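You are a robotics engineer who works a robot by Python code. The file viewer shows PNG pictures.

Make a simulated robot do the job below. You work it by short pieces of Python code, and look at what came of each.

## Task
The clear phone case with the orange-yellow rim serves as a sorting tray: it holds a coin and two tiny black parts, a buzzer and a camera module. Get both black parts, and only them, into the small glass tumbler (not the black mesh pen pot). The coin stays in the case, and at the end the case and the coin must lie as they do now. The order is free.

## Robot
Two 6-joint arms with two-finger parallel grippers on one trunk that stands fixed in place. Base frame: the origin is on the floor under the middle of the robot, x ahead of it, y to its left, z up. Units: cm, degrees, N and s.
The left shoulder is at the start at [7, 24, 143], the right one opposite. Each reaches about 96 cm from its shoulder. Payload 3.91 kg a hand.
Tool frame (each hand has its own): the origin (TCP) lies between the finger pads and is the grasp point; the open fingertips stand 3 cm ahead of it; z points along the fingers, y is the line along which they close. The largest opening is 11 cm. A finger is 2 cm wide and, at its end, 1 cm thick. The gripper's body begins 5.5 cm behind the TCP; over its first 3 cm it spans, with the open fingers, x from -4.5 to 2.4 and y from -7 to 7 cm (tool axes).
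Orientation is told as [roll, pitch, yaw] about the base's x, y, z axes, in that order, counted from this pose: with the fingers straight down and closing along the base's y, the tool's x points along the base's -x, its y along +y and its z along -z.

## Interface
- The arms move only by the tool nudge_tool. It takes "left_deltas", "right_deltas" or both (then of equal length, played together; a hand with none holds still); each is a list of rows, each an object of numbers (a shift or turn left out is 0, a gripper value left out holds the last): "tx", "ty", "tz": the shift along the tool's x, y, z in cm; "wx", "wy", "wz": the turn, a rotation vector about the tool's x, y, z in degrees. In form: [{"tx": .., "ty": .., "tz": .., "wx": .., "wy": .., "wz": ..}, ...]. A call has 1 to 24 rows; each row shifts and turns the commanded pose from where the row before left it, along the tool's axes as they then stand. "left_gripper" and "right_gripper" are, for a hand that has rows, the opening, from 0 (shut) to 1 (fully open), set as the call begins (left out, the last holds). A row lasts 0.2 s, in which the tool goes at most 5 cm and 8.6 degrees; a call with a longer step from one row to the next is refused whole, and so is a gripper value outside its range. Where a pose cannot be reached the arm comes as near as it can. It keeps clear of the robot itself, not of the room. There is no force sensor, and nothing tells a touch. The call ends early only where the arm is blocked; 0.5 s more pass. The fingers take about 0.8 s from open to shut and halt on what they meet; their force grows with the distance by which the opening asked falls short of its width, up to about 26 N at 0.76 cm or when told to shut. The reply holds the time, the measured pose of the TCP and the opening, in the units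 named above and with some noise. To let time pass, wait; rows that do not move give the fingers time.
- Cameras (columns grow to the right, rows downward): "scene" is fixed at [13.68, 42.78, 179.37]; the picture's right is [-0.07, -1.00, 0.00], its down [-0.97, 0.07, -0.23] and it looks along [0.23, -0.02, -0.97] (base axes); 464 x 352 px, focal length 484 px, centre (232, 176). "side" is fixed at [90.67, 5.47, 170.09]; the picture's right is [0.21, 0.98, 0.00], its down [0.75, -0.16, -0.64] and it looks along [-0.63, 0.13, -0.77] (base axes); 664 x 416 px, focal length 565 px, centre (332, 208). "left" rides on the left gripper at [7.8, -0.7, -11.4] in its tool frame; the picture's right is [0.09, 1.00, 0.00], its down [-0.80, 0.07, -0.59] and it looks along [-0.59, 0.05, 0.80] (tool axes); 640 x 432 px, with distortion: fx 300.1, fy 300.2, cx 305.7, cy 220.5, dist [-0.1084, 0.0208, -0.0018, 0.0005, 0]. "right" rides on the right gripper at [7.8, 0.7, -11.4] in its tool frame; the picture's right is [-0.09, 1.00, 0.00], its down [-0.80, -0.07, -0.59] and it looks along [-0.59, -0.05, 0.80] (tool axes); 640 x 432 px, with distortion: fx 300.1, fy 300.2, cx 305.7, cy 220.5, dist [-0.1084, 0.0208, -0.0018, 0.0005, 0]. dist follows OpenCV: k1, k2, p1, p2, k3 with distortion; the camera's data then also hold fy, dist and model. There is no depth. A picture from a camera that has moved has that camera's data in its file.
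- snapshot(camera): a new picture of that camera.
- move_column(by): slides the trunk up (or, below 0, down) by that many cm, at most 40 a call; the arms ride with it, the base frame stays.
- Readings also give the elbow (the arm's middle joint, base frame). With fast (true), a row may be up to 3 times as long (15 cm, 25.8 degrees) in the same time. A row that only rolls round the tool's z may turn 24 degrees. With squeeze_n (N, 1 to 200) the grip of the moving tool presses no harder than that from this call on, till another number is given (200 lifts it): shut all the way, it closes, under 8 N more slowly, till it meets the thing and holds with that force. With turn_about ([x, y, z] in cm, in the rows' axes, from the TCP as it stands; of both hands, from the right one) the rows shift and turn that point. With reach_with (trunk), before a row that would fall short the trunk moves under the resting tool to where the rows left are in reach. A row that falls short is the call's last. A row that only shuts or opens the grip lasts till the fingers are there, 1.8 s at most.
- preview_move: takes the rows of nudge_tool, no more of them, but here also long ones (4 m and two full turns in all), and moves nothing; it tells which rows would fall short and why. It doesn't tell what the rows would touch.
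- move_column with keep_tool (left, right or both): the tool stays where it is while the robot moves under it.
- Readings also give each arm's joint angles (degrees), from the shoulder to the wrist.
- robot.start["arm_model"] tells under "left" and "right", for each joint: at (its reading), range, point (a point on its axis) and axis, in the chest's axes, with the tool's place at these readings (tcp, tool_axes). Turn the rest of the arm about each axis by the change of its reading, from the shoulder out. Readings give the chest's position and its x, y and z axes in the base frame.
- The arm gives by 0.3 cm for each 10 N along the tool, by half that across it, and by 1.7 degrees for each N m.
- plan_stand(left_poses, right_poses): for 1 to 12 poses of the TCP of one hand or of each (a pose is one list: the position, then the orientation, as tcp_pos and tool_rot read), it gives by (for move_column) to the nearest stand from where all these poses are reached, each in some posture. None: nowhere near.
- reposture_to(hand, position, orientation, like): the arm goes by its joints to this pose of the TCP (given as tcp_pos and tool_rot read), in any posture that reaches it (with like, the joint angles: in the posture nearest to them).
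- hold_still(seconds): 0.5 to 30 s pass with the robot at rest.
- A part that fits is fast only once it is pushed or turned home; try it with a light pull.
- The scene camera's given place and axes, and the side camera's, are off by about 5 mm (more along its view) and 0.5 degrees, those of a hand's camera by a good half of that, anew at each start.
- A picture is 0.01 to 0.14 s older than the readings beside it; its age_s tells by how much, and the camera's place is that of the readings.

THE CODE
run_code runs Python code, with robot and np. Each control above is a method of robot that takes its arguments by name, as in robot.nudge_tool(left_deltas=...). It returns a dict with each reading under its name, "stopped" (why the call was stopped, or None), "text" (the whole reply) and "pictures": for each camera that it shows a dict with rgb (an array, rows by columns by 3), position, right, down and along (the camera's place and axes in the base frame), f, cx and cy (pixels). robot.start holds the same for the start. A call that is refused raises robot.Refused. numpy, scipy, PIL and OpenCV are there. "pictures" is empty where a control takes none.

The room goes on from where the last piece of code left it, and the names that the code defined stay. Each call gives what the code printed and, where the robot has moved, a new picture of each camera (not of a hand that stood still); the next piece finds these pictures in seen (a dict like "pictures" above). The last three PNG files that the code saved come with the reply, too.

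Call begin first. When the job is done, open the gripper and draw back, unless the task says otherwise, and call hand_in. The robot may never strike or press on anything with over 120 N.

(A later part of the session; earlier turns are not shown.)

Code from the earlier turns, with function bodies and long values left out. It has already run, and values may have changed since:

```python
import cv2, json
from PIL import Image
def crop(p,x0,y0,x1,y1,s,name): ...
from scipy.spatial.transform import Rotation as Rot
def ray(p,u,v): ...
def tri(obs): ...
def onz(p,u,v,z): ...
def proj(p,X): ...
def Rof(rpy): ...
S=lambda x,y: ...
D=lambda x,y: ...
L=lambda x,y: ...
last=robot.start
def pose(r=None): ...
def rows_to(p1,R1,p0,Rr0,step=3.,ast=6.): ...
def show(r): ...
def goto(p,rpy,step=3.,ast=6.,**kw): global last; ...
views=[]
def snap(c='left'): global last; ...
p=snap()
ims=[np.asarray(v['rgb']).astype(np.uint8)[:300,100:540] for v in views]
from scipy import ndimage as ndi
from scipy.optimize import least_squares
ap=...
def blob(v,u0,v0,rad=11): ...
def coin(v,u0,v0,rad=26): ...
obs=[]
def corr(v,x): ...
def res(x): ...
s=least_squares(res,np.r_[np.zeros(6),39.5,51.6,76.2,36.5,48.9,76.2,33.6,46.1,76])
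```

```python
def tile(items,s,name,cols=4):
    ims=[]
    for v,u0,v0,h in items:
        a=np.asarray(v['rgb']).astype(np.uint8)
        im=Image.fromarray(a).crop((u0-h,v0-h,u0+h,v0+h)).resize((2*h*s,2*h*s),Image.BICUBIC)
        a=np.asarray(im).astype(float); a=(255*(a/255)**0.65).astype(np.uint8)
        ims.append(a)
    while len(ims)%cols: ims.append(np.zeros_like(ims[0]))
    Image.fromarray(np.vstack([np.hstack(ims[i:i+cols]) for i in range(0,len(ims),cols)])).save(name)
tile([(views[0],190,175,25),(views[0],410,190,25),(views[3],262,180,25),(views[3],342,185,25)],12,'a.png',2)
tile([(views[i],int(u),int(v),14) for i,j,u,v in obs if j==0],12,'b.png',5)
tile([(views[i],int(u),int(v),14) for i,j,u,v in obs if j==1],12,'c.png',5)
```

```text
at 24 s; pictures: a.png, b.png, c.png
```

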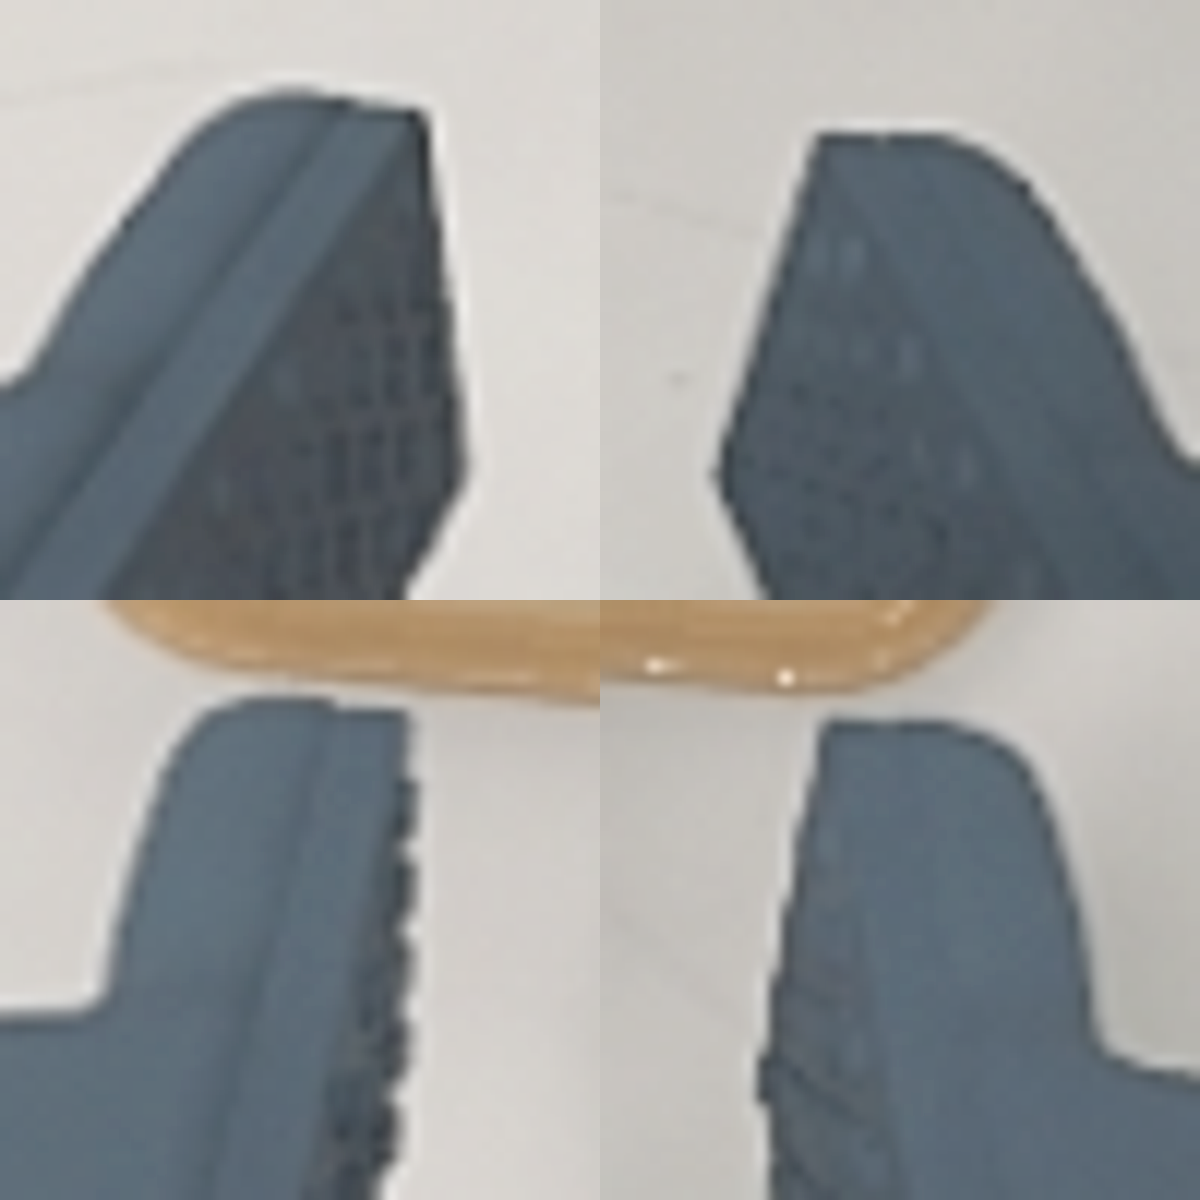

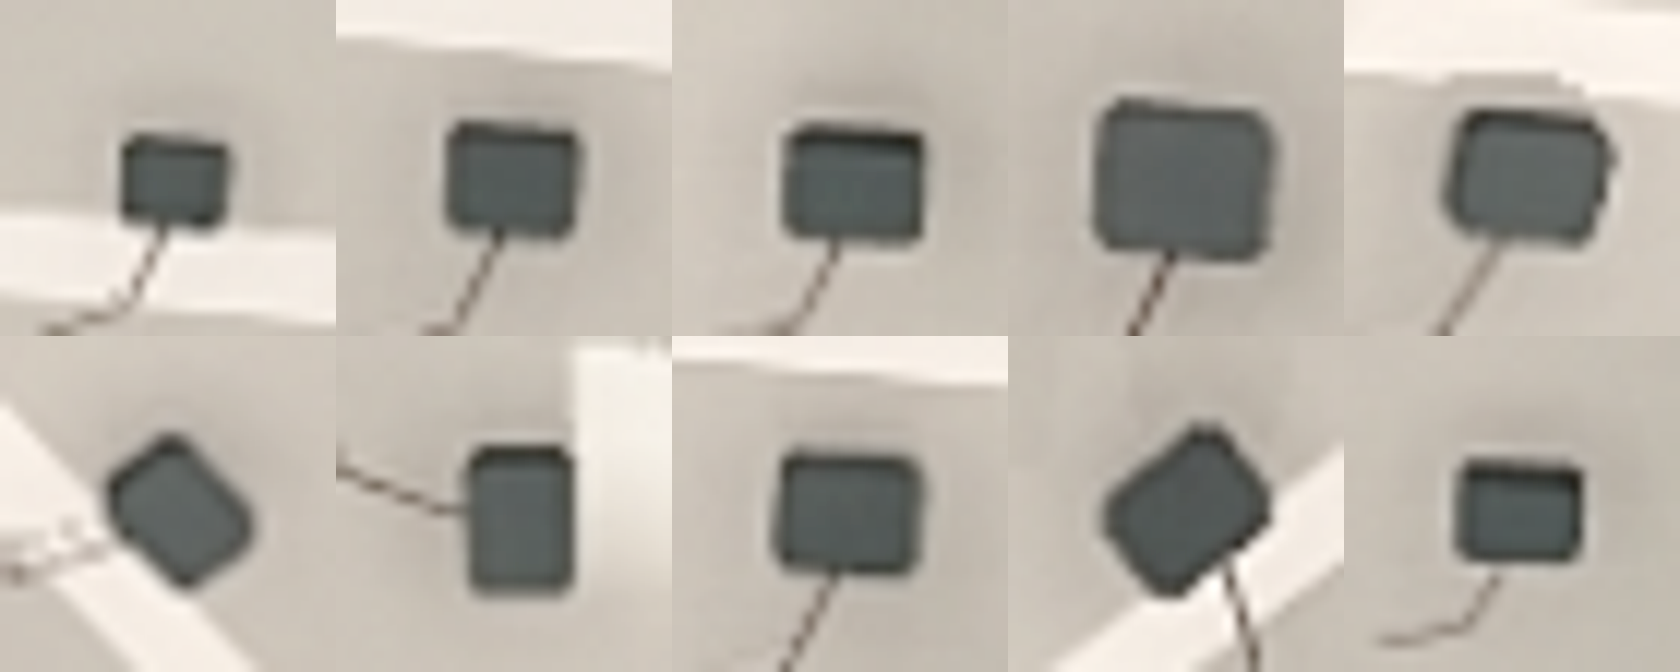

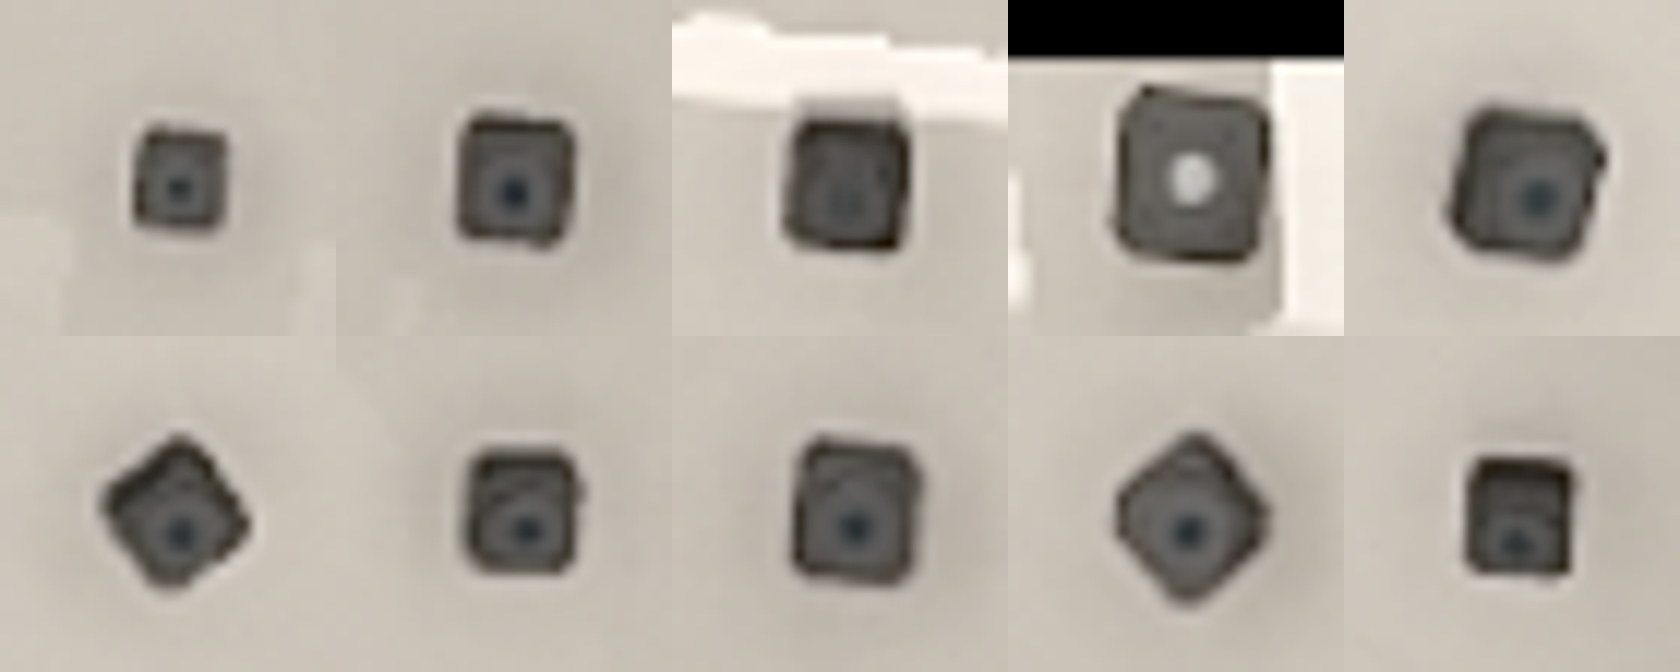

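```python
v=views[3]
# nominal camera in tool frame
Ct=[];pt=[]
for v in views:
    R=Rof(v['rot']);Ct.append(R.T@np.array([v['right'],v['down'],v['along']]).T);pt.append(R.T@(v['position']-v['tcp']))
Ct=Rot.from_matrix(Ct).mean().as_matrix();print(np.array(pt),Ct.T)
pt=np.array([7.8,-0.7,-11.4])
tv=dict(views[0]);tv['position']=pt;tv['right'],tv['down'],tv['along']=Ct.T
def corrT(x):
    w=dict(tv);C2=Ct@Rot.from_rotvec(np.radians(x[3:6])).as_matrix();w['position']=pt+x[:3];w['right'],w['down'],w['along']=C2.T;return w
fo=[(1,-1,11,200.1,158.7),(-1,-1,11,203.5,189.1),(1,1,11,402.6,175.6),(-1,1,11,394.0,204.1),(1,-1,3.35,270.7,163.8),(1,1,3.35,335.0,169.5),(-1,1,3.35,329.7,199.9)]
def res2(x):
    r=[];n=len(views)
    pv=x[18:].reshape(-1,6)
    for i,j,u,v in obs: r+=list((proj(corr(views[i],x[:6]+pv[i]),x[6+3*j:9+3*j])-[u,v])/(0.2 if j<2 else .35))
    w=corrT(x)
    for sx,sy,g,u,v in fo: r+=list((proj(w,[sx*x[15],sy*(g/2+x[16]),x[17]])-[u,v])/0.4)
    return np.r_[r,x[:3]/0.3,x[3:6]/0.3,(x[15]-1)/.2,x[16]/.1,(x[17]-3)/.1,(pv/[.03,.03,.03,.15,.15,.15]).ravel()]
s2=least_squares(res2,np.r_[s.x,1,0,3,np.zeros(6*len(views))])
print(s2.x[:6],s2.x[6:15].reshape(3,3),s2.x[15:18]); print(np.sqrt(np.diag(np.linalg.inv(s2.jac.T@s2.jac)))[:18]);print(s2.x[18:].reshape(-1,6));print(res2(s2.x)[:70])
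```

```text
[[  7.78  -0.58 -11.39]
 [  7.87  -0.65 -11.36]
 [  7.89  -0.87 -11.39]
 [  7.87  -0.74 -11.42]
 [  7.64  -0.8  -11.38]
 [  7.83  -0.64 -11.41]
 [  7.76  -0.74 -11.35]
 [  7.68  -0.55 -11.22]
 [  7.67  -0.6  -11.36]
 [  7.9   -0.64 -11.4 ]] [[ 0.09  1.   -0.  ]
 [-0.8   0.07 -0.59]
 [-0.59  0.05  0.8 ]]
[ 0.43  0.2  -0.27 -0.07  0.03 -0.22] [[40.19 51.5  76.21]
 [37.37 48.68 76.15]
 [34.53 45.85 75.99]] [0.96 0.06 3.03]
[0.07 0.06 0.11 0.2  0.19 0.1  0.03 0.04 0.13 0.03 0.03 0.13 0.03 0.03
 0.13 0.01 0.02 0.1 ]
[[ 0.   -0.   -0.01 -0.02 -0.04 -0.02]
 [-0.02 -0.01 -0.01 -0.23 -0.06 -0.08]
 [-0.01  0.02  0.   -0.06  0.16  0.06]
 [-0.    0.02  0.02 -0.01  0.16  0.07]
 [ 0.01  0.01  0.    0.05  0.09  0.04]
 [ 0.01  0.01 -0.    0.03  0.12  0.  ]
 [ 0.   -0.01  0.    0.06 -0.07  0.02]
 [ 0.03 -0.04 -0.02  0.21 -0.32 -0.11]
 [ 0.    0.    0.02  0.07  0.03 -0.01]
 [-0.02 -0.   -0.   -0.11 -0.04 -0.  ]]
[-0.02  1.11 -0.23 -0.1   0.3  -1.42  0.05  0.33  0.05  0.56 -0.39 -0.8
  0.07 -0.2  -0.02  0.13  0.39  0.27  0.42 -1.48 -0.14  1.28 -0.08 -0.21
  0.24  0.13 -0.3   0.47  0.51 -0.48 -0.05 -0.02 -0.02 -0.27  0.1   0.05
 -0.33  0.21 -0.4   1.07 -0.21 -0.62  0.11 -1.06  0.01 -0.07 -0.7  -1.11
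  1.19  1.62  0.02 -0.55 -0.12  0.4   0.05  0.56 -0.35 -0.25  0.17  0.71
  0.46  0.11 -0.47  0.92  0.15  0.51 -0.49 -0.26  0.48 -1.69]
at 24 s; pictures: none, as the robot has not moved
```

```python
def settle(t=0.6):
    global last
    last=robot.hold_still(seconds=t); show(last); return last
X=s2.x.copy()
A=X[6:9].copy();B=X[9:12].copy()
goto([B[0],B[1],82],[0,0,45],left_gripper=0.18)
for i in range(4): settle(0.5)
p=snap(); print(p['position'],Rof(p['rot']).T@(p['position']-p['tcp']))
p=snap(); print(p['position'],Rof(p['rot']).T@(p['position']-p['tcp']))
print(proj(corr(p,X),B),blob(p,*proj(corr(p,X),B)))
crop(p,220,60,400,240,6,'a.png')
```

```text
t 25.2 pos [37.38, 48.61, 81.94] rot [0.3, -0.1, 45.0] gap 1.92 stop None
t 25.7 pos [37.35, 48.6, 81.96] rot [0.3, -0.2, 45.0] gap 1.92 stop None
t 26.2 pos [37.35, 48.6, 81.96] rot [0.3, -0.2, 45.0] gap 1.92 stop None
t 26.7 pos [37.35, 48.6, 81.96] rot [0.3, -0.2, 45.0] gap 1.92 stop None
t 27.2 pos [37.35, 48.6, 81.96] rot [0.3, -0.2, 45.0] gap 1.92 stop None
[32.29 42.47 93.29] [  7.87  -0.7  -11.36]
[32.29 42.47 93.29] [  7.87  -0.7  -11.36]
[302.12 162.57] (np.float64(301.6780704794916), np.float64(161.92823801270941))
at 27 s; pictures: scene, left, side, a.png
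```

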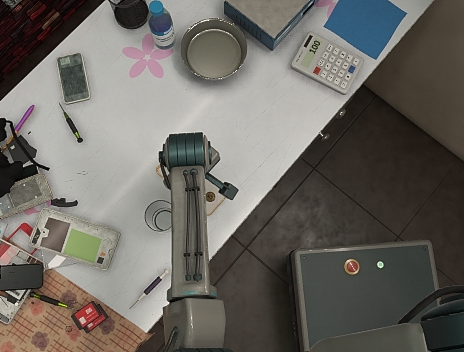

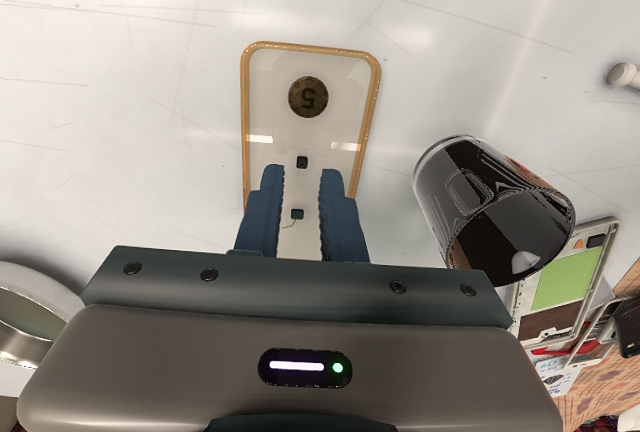

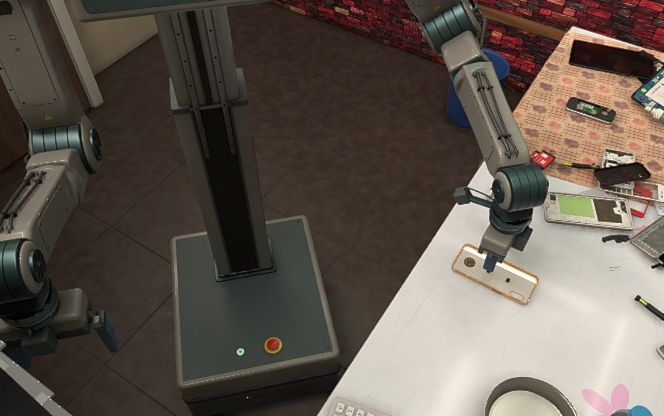

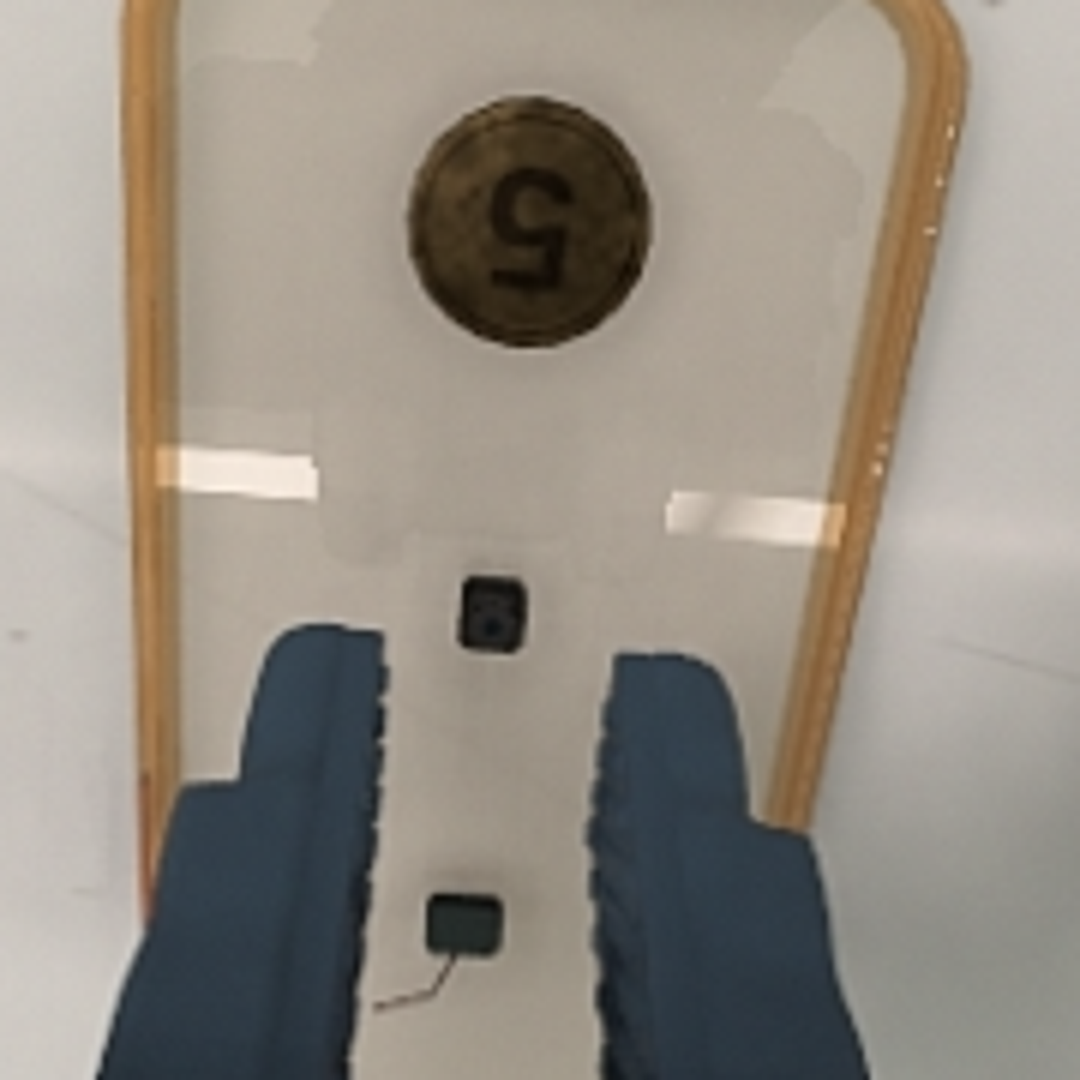

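```python
def cv_(i): 
    pv=X[18:].reshape(-1,6)
    return corr(views[i],X[:6]+(pv[i] if i<len(pv) else 0))
def projN(p,Xs):
    q=Xs-p['position'];c=np.stack([q@p['right'],q@p['down'],q@p['along']],-1)
    x,y=c[...,0]/c[...,2],c[...,1]/c[...,2]
    if 'dist' in p:
        k1,k2,p1,p2,k3=p['dist'];r2=x*x+y*y;g=1+k1*r2+k2*r2*r2
        x,y=x*g+2*p1*x*y+p2*(r2+2*x*x),y*g+p1*(r2+2*y*y)+2*p2*x*y
    return p['cx']+p['f']*x,p['cy']+p.get('fy',p['f'])*y
def ortho(p,c,h,n=400,yaw=45):
    t=np.linspace(-h,h,n);U,V=np.meshgrid(t,t);a=np.radians(yaw)
    ey=np.array([-np.sin(a),np.cos(a),0]);ex=np.array([np.cos(a),np.sin(a),0])
    Xs=np.array(c)+U[...,None]*ey+V[...,None]*ex
    u,v=projN(p,Xs)
    im=cv2.remap(np.asarray(p['rgb']).astype(np.uint8),u.astype(np.float32),v.astype(np.float32),cv2.INTER_CUBIC)
    return im
def grid(im,h,st):
    im=im.copy();n=im.shape[0]
    for t in np.arange(-np.floor(h/st)*st,h,st):
        k=int(round((t+h)/(2*h)*(n-1)));im[k,::4]=(255,0,0);im[::4,k]=(255,0,0)
    return im
Image.fromarray(np.vstack([np.hstack([grid(ortho(cv_(i),c,1.5),1.5,.5) for i in (3,7,6,9)]) for c in (A,B)])).save('a.png')
Image.fromarray(np.vstack([np.hstack([grid(ortho(cv_(i),[30,55.8,z],5),5,1) for i in (0,1,2,9)]) for z in (83.2,84)])).save('b.png')
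```

```text
at 27 s; pictures: a.png, b.png
```

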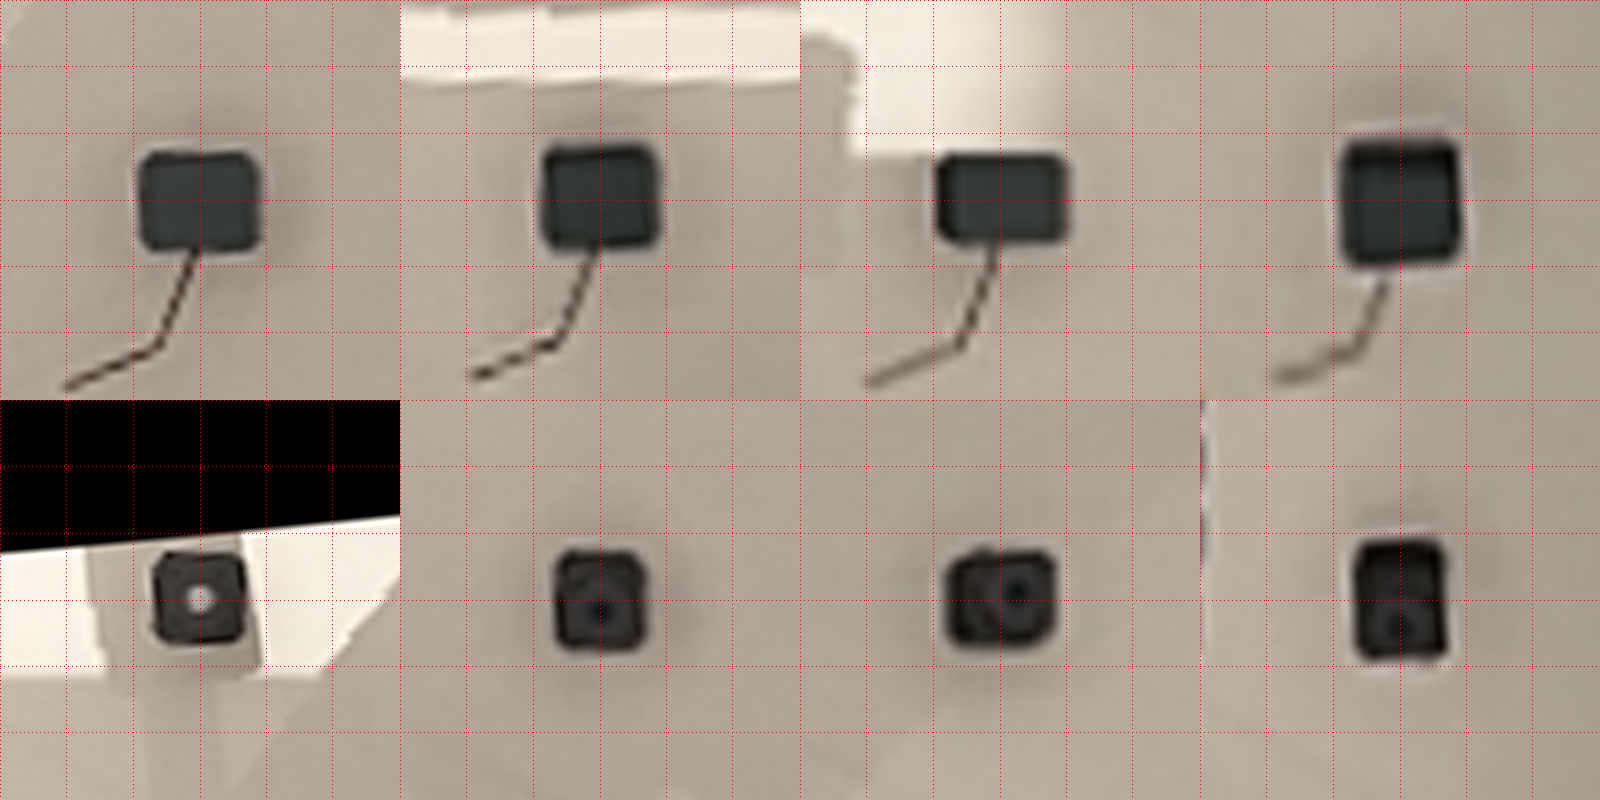

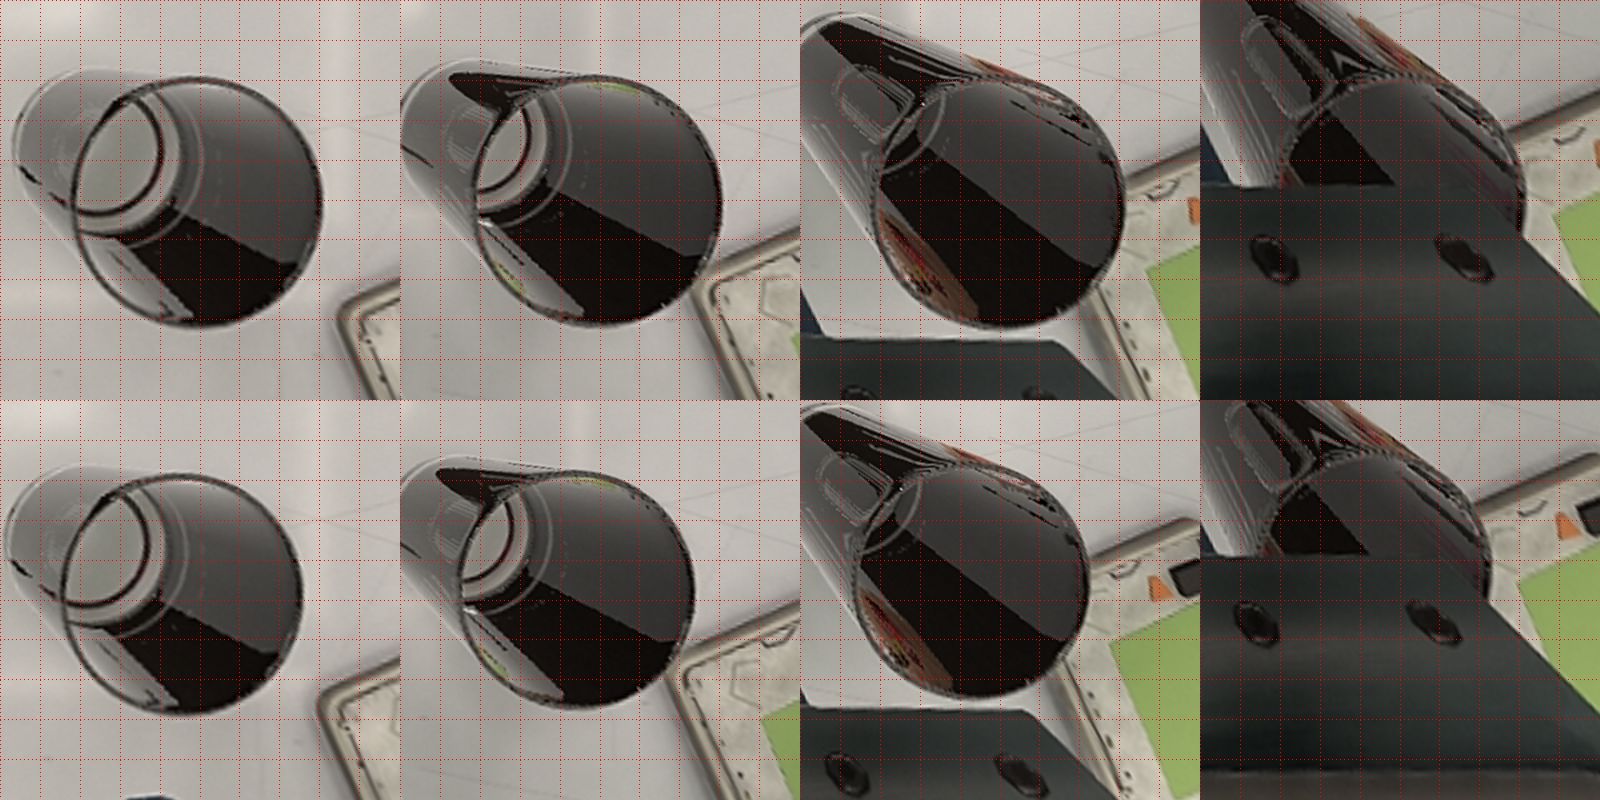

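```python
def look(part,name=None,rad=12):
    p=snap(); w=corr(p,X); uv=blob(p,*proj(w,part),rad=rad)
    q=onz(w,*uv,part[2]); t,R=pose()
    wt=corrT(X); 
    print('uv',np.array(uv),'world',q,'in tool',R.T@(q-t))
    if name: crop(p,240,110,370,240,8,name)
    return p,uv
goto([B[0],B[1],80.3],[0,0,45],step=1); settle(); look(B)
goto([B[0],B[1],79.5],[0,0,45],step=.5); settle(); look(B,'a.png')
print('tip centre px',proj(corrT(X),[0,0,X[17]]),proj(corrT(X),[0,0,X[17]-.18]))
```

```text
t 28.2 pos [37.36, 48.69, 80.24] rot [-0.5, 0.0, 45.0] gap 1.92 stop None
t 28.8 pos [37.37, 48.65, 80.24] rot [-0.4, 0.0, 45.0] gap 1.92 stop None
uv [302.44 173.61] world [37.36 48.82 76.15] in tool [-0.11  0.16  4.09]
t 29.6 pos [37.26, 48.67, 79.55] rot [0.3, 0.0, 45.0] gap 1.92 stop None
t 30.2 pos [37.23, 48.66, 79.53] rot [0.3, 0.0, 45.0] gap 1.92 stop None
uv [300.78 179.34] world [37.29 48.66 76.15] in tool [-0.04 -0.06  3.38]
tip centre px [301.44 182.23] [301.39 183.83]
at 30 s; pictures: scene, left, side, a.png
```

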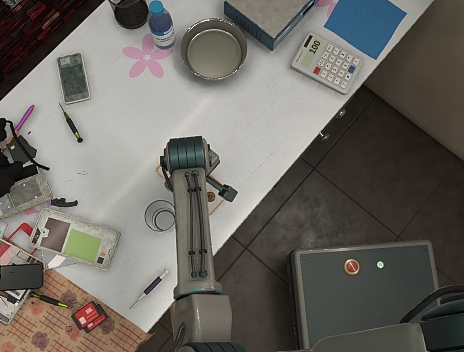

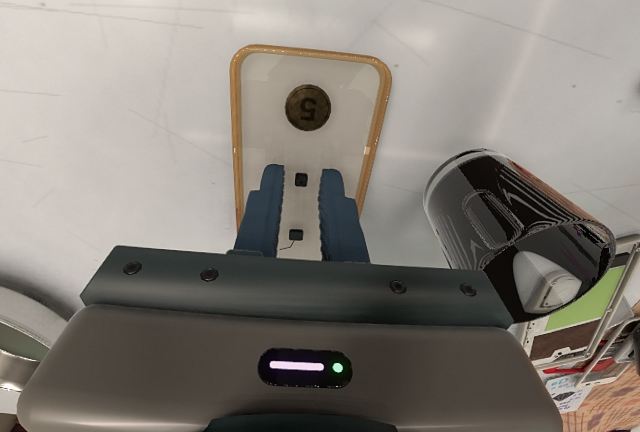

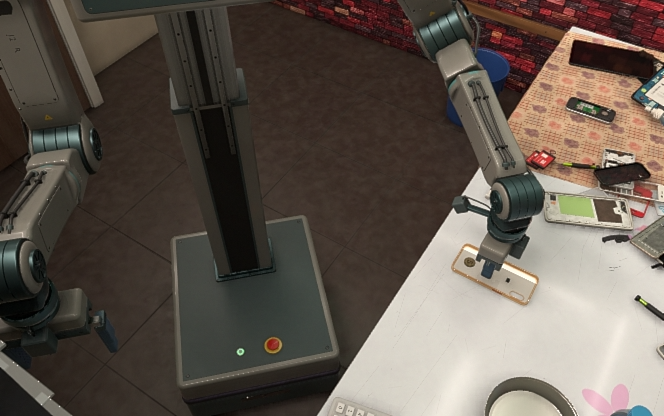

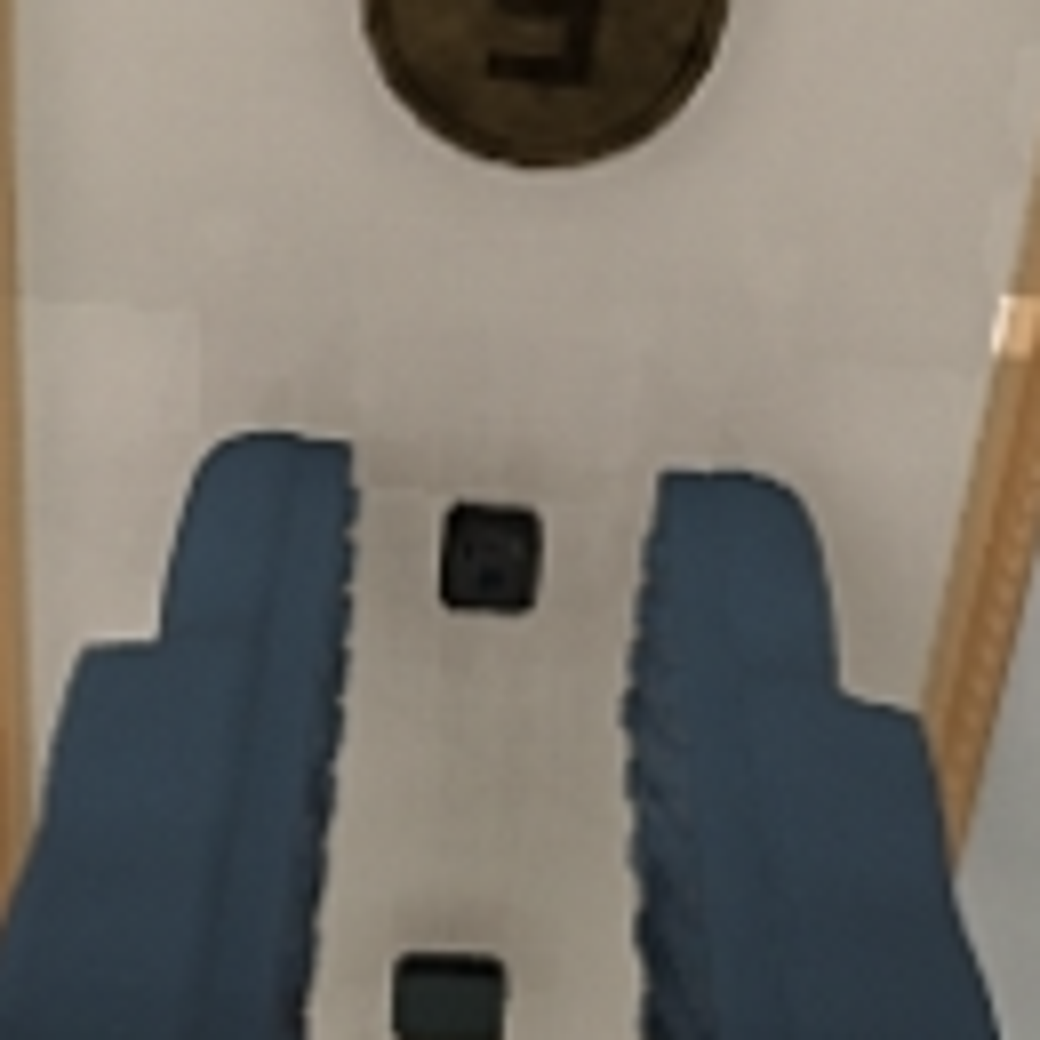

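```python
def nud(n=1,**kw):
    global last
    g={k:kw.pop(k) for k in ('left_gripper','squeeze_n') if k in kw}
    last=robot.nudge_tool(left_deltas=[{k:float(v)/n for k,v in kw.items()} or {'tz':0}]*n,**g); return last
def meas():
    p=snap(); w=corr(p,X)
    a=blob(p,*proj(w,A),rad=11);b=blob(p,*proj(w,B),rad=11)
    print('   A',np.array(a),'B',np.array(b),'d',np.hypot(a[0]-b[0],a[1]-b[1]).round(2),onz(w,*b,B[2]))
    return p
meas()
for i in range(5):
    nud(tz=.1); settle(.5); p=meas()
crop(p,240,110,370,240,8,'a.png')
```

```text
A [295.63 234.28] B [300.78 179.33] d 55.19 [37.29 48.66 76.15]
t 31.4 pos [37.34, 48.63, 79.48] rot [0.3, 0.0, 45.0] gap 1.92 stop None
   A [296.26 235.53] B [301.49 180.4 ] d 55.37 [37.44 48.66 76.15]
t 32.3 pos [37.31, 48.6, 79.32] rot [0.3, 0.0, 45.0] gap 1.92 stop None
   A [296.08 236.5 ] B [301.34 181.42] d 55.32 [37.29 48.67 76.15]
t 33.4 pos [37.38, 48.61, 79.4] rot [0.3, 0.0, 45.0] gap 1.92 stop None
   A [295.86 236.76] B [301.16 181.41] d 55.6 [37.27 48.74 76.15]
t 34.3 pos [37.31, 48.66, 79.29] rot [0.3, 0.0, 45.0] gap 1.92 stop None
   A [295.63 237.74] B [300.95 182.42] d 55.57 [37.35 48.83 76.15]
t 35.4 pos [37.4, 48.68, 79.17] rot [0.3, 0.0, 45.0] gap 1.92 stop None
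   A [296.81 237.98] B [302.22 182.55] d 55.69 [37.31 48.79 76.15]
at 35 s; pictures: scene, left, side, a.png
```

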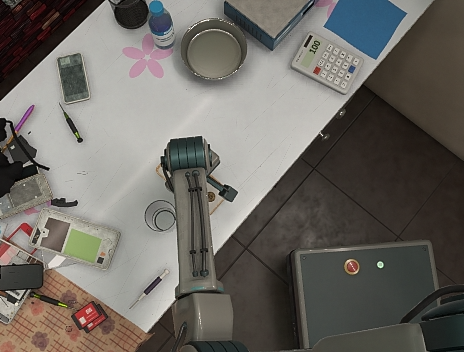

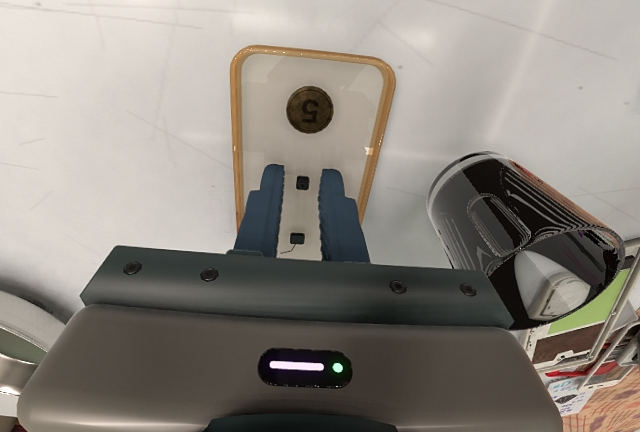

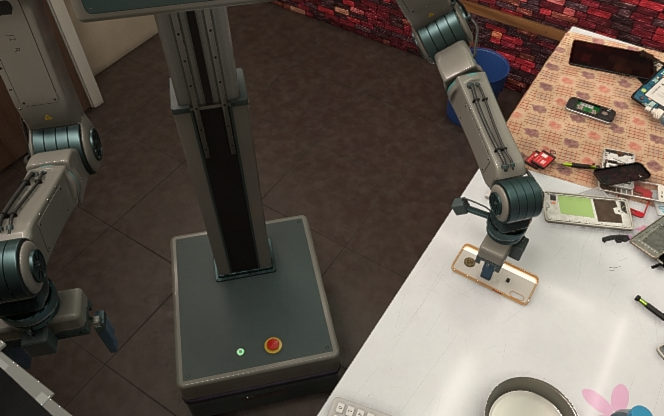

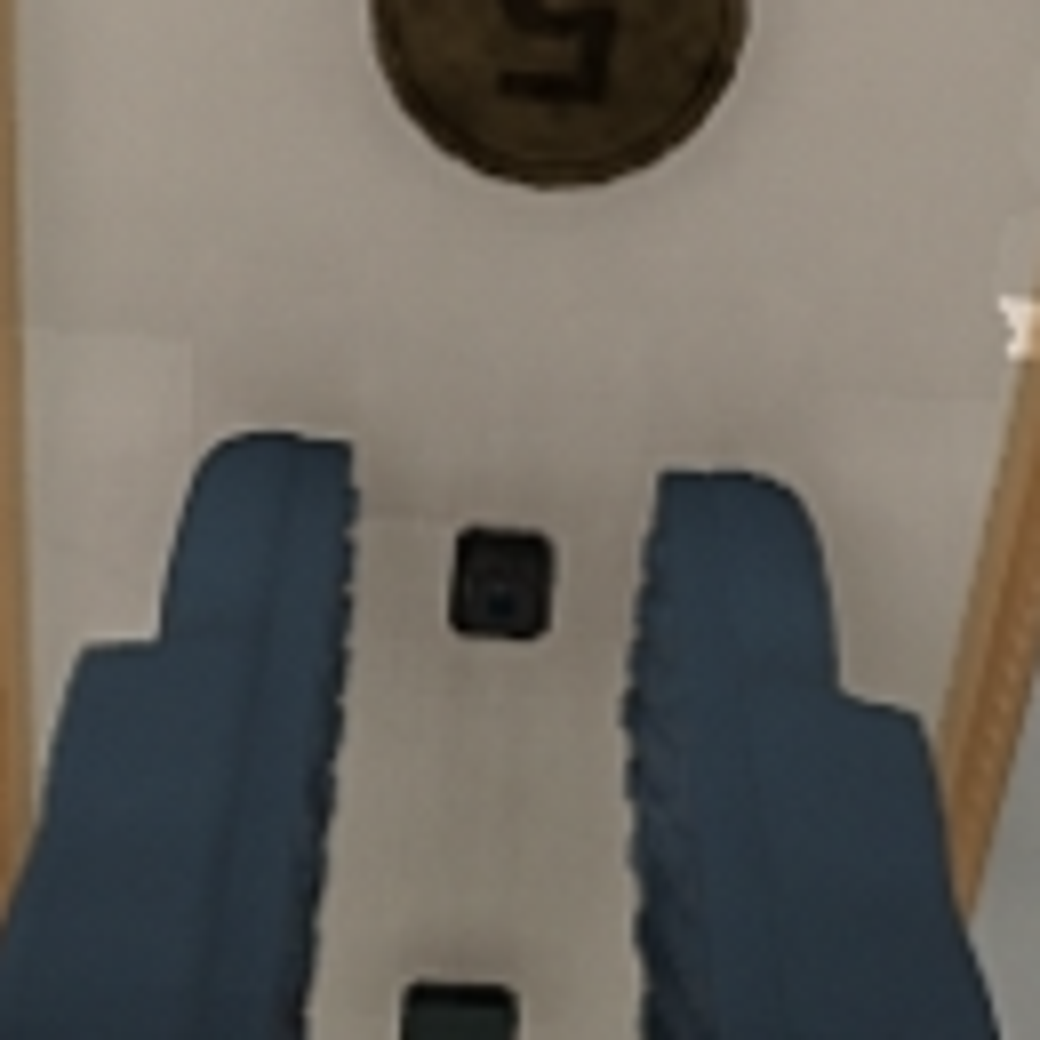

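```python
for i in range(3):
    nud(tz=.1); settle(.5); p=meas(); print('   cam',p['position'],last['left_joint angles'],last['chest position'])
a=np.asarray(p['rgb']).astype(float)[110:240,240:370]
a=np.clip((a-80)*3,0,255).astype(np.uint8)
Image.fromarray(a).resize((1040,1040),Image.BICUBIC).save('a.png')
```

```text
t 36.3 pos [37.4, 48.67, 79.14] rot [0.2, -0.1, 45.0] gap 1.92 stop None
   A [296.91 238.38] B [302.39 182.83] d 55.82 [37.31 48.79 76.15]
   cam [32.38 42.75 90.4 ] [-10.2, 32.4, 0.0, 85.7, 32.6, -76.1, 42.7] [0.17, 0.05, 142.95]
t 37.3 pos [37.4, 48.67, 79.13] rot [0.2, -0.1, 45.0] gap 1.92 stop None
   A [296.83 238.41] B [302.38 182.89] d 55.79 [37.31 48.79 76.15]
   cam [32.38 42.74 90.39] [-10.2, 32.3, 0.0, 85.6, 32.6, -76.1, 42.7] [0.13, 0.01, 142.96]
t 38.2 pos [37.4, 48.66, 79.13] rot [0.2, -0.1, 45.0] gap 1.92 stop None
   A [296.75 238.42] B [302.39 182.92] d 55.78 [37.44 48.7  76.15]
   cam [32.44 42.56 90.55] [-10.2, 32.3, 0.0, 85.5, 32.5, -76.1, 42.6] [0.14, 0.09, 143.05]
at 38 s; pictures: scene, side, a.png
```

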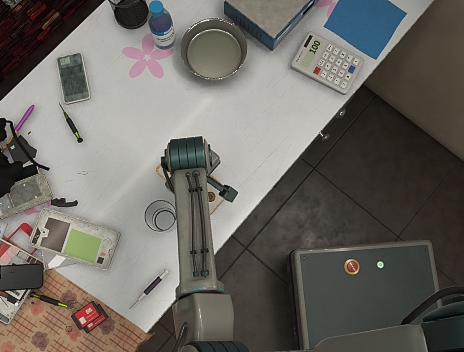

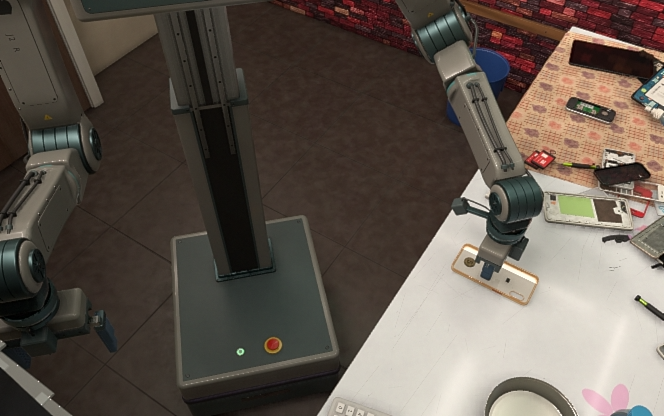

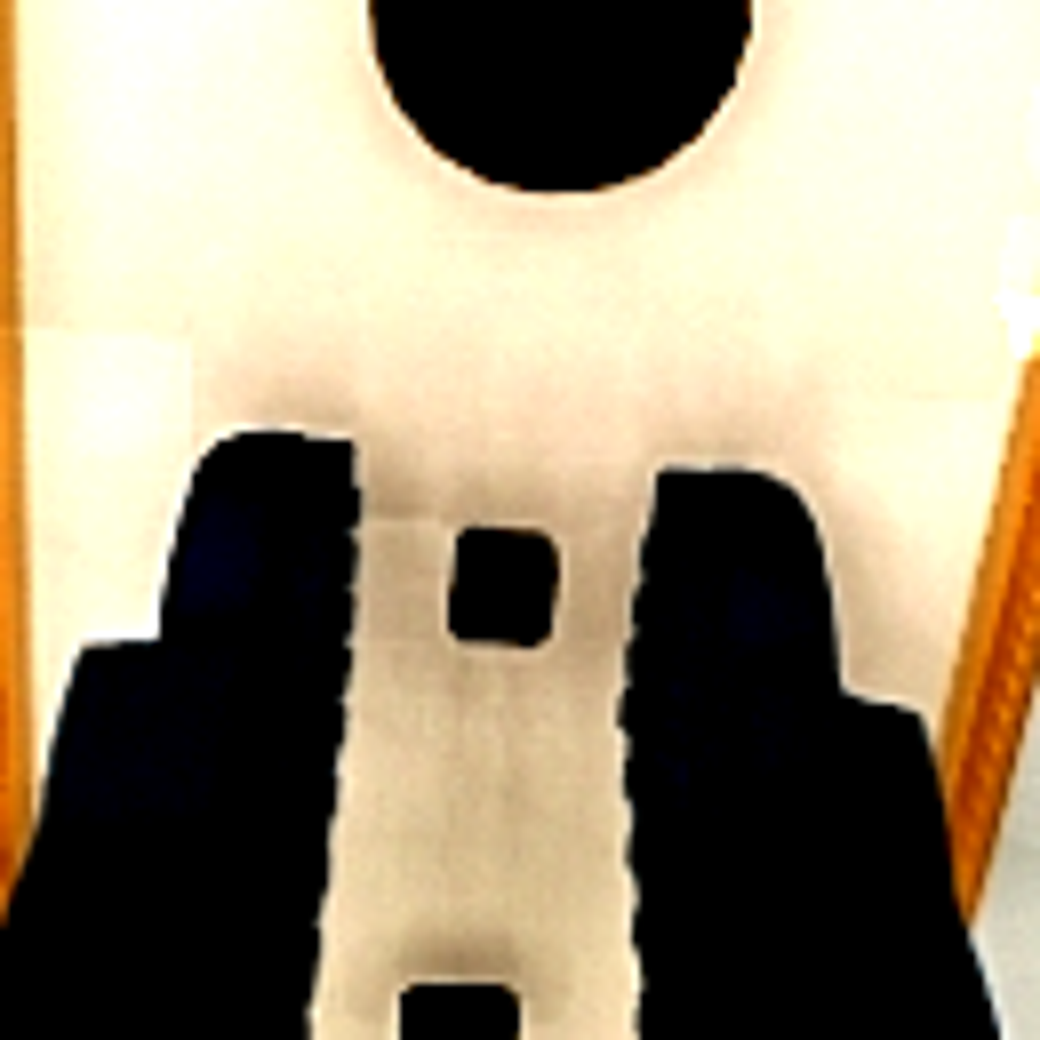

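```python
nud(tz=-.2); settle(.5); p=meas()
for i in range(4):
    a=blob(p,296.8,238,rad=11)
    if a[1]<238.15: break
    nud(tz=-.06); settle(.5); p=meas()
```

```text
t 39.2 pos [37.4, 48.66, 79.14] rot [0.2, -0.1, 45.0] gap 1.91 stop None
   A [296.75 238.37] B [302.43 182.84] d 55.82 [37.44 48.7  76.15]
t 40.3 pos [37.4, 48.66, 79.14] rot [0.3, -0.1, 45.0] gap 1.92 stop None
   A [296.61 238.31] B [302.34 182.83] d 55.78 [37.44 48.7  76.15]
t 41.0 pos [37.4, 48.66, 79.14] rot [0.2, -0.1, 45.0] gap 1.92 stop None
   A [296.59 238.33] B [302.33 182.84] d 55.78 [37.44 48.7  76.15]
t 42.0 pos [37.36, 48.64, 79.19] rot [0.3, 0.0, 45.0] gap 1.92 stop None
   A [296.47 238.32] B [302.15 183.  ] d 55.61 [37.31 48.63 76.15]
t 42.8 pos [37.38, 48.65, 79.19] rot [0.3, 0.0, 45.0] gap 1.92 stop None
   A [296.52 238.  ] B [302.17 182.75] d 55.53 [37.31 48.64 76.15]
at 43 s; pictures: scene, side
```

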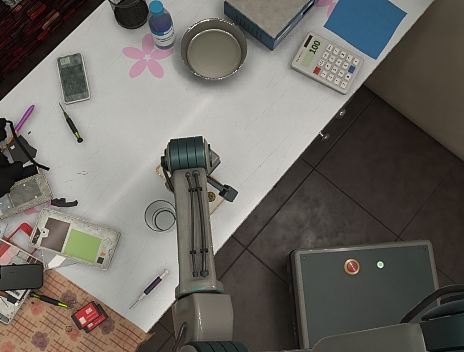

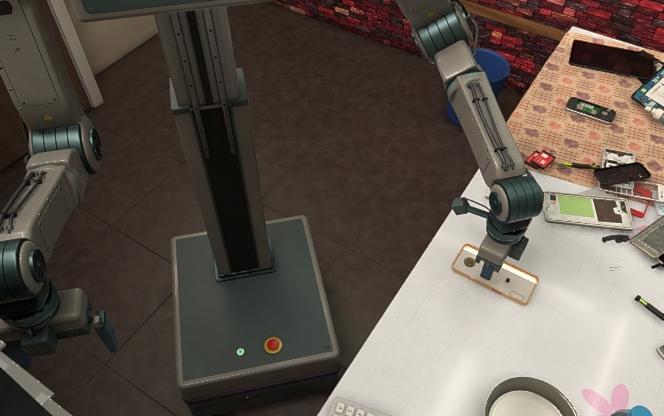

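```python
r=nud(left_gripper=0,squeeze_n=5); show(r); settle(1.0)
p=snap(); crop(p,240,110,370,240,8,'a.png')
```

```text
t 44.6 pos [37.44, 48.66, 79.2] rot [0.0, 0.1, 45.0] gap 0.61 stop None
t 45.6 pos [37.43, 48.66, 79.21] rot [0.0, 0.1, 45.0] gap 0.61 stop None
at 46 s; pictures: scene, left, side, a.png
```

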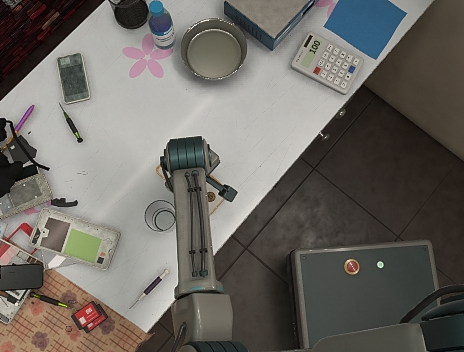

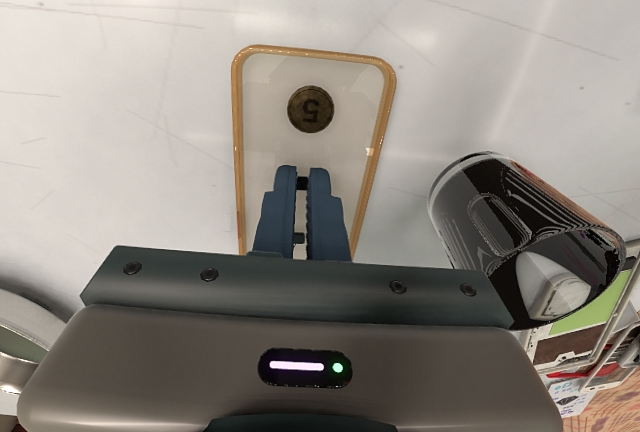

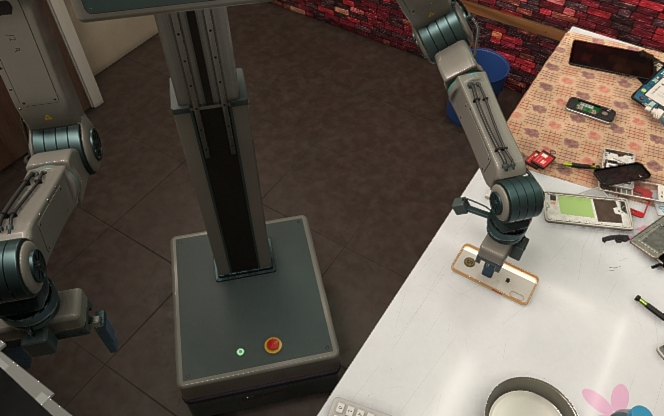

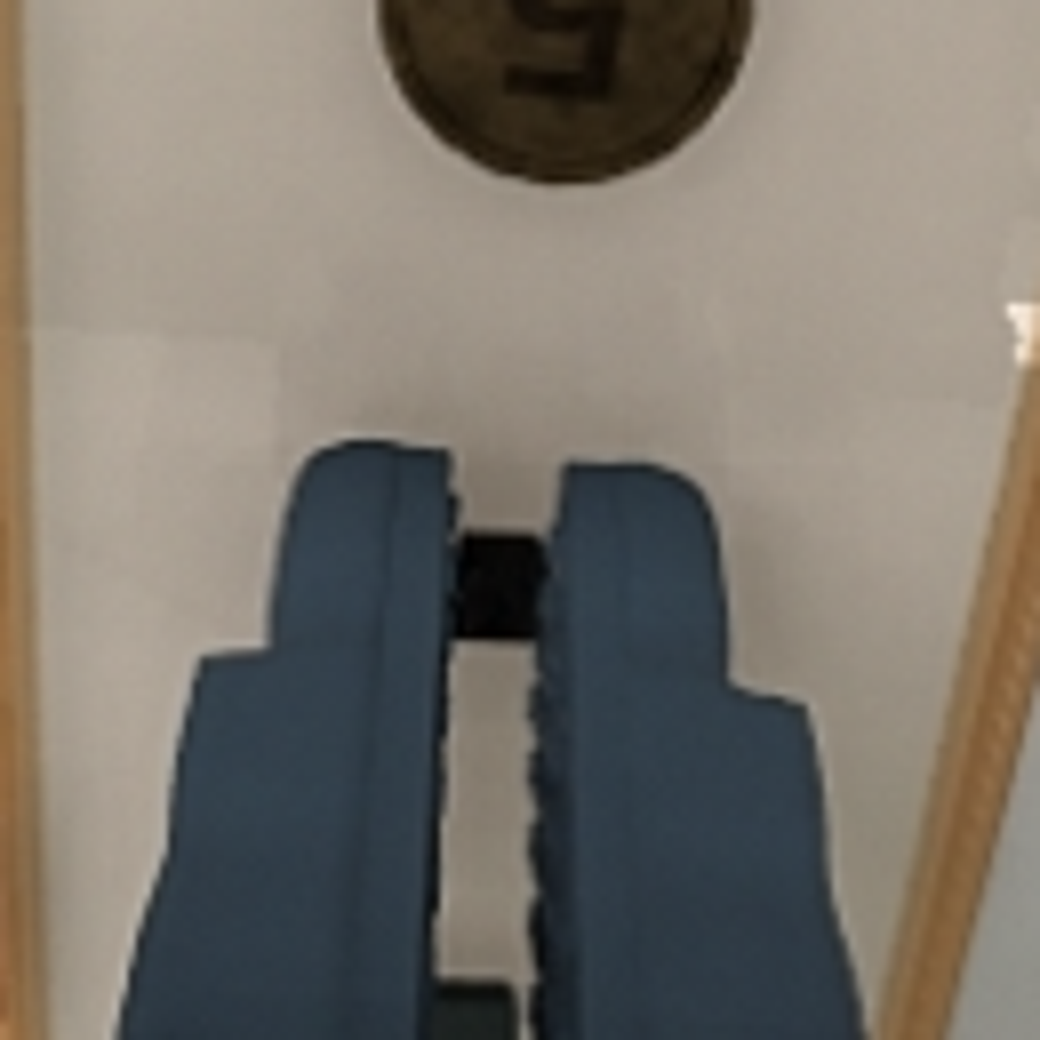

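```python
nud(4,tz=-1.2); show(last); nud(3,tz=-2); settle(.5)
p=snap(); crop(p,240,110,370,240,8,'a.png')
```

```text
t 46.8 pos [37.25, 48.6, 80.47] rot [0.0, 0.1, 45.0] gap 0.61 stop None
t 48.4 pos [37.41, 48.74, 82.4] rot [0.0, 0.1, 45.0] gap 0.61 stop None
at 48 s; pictures: scene, left, side, a.png
```

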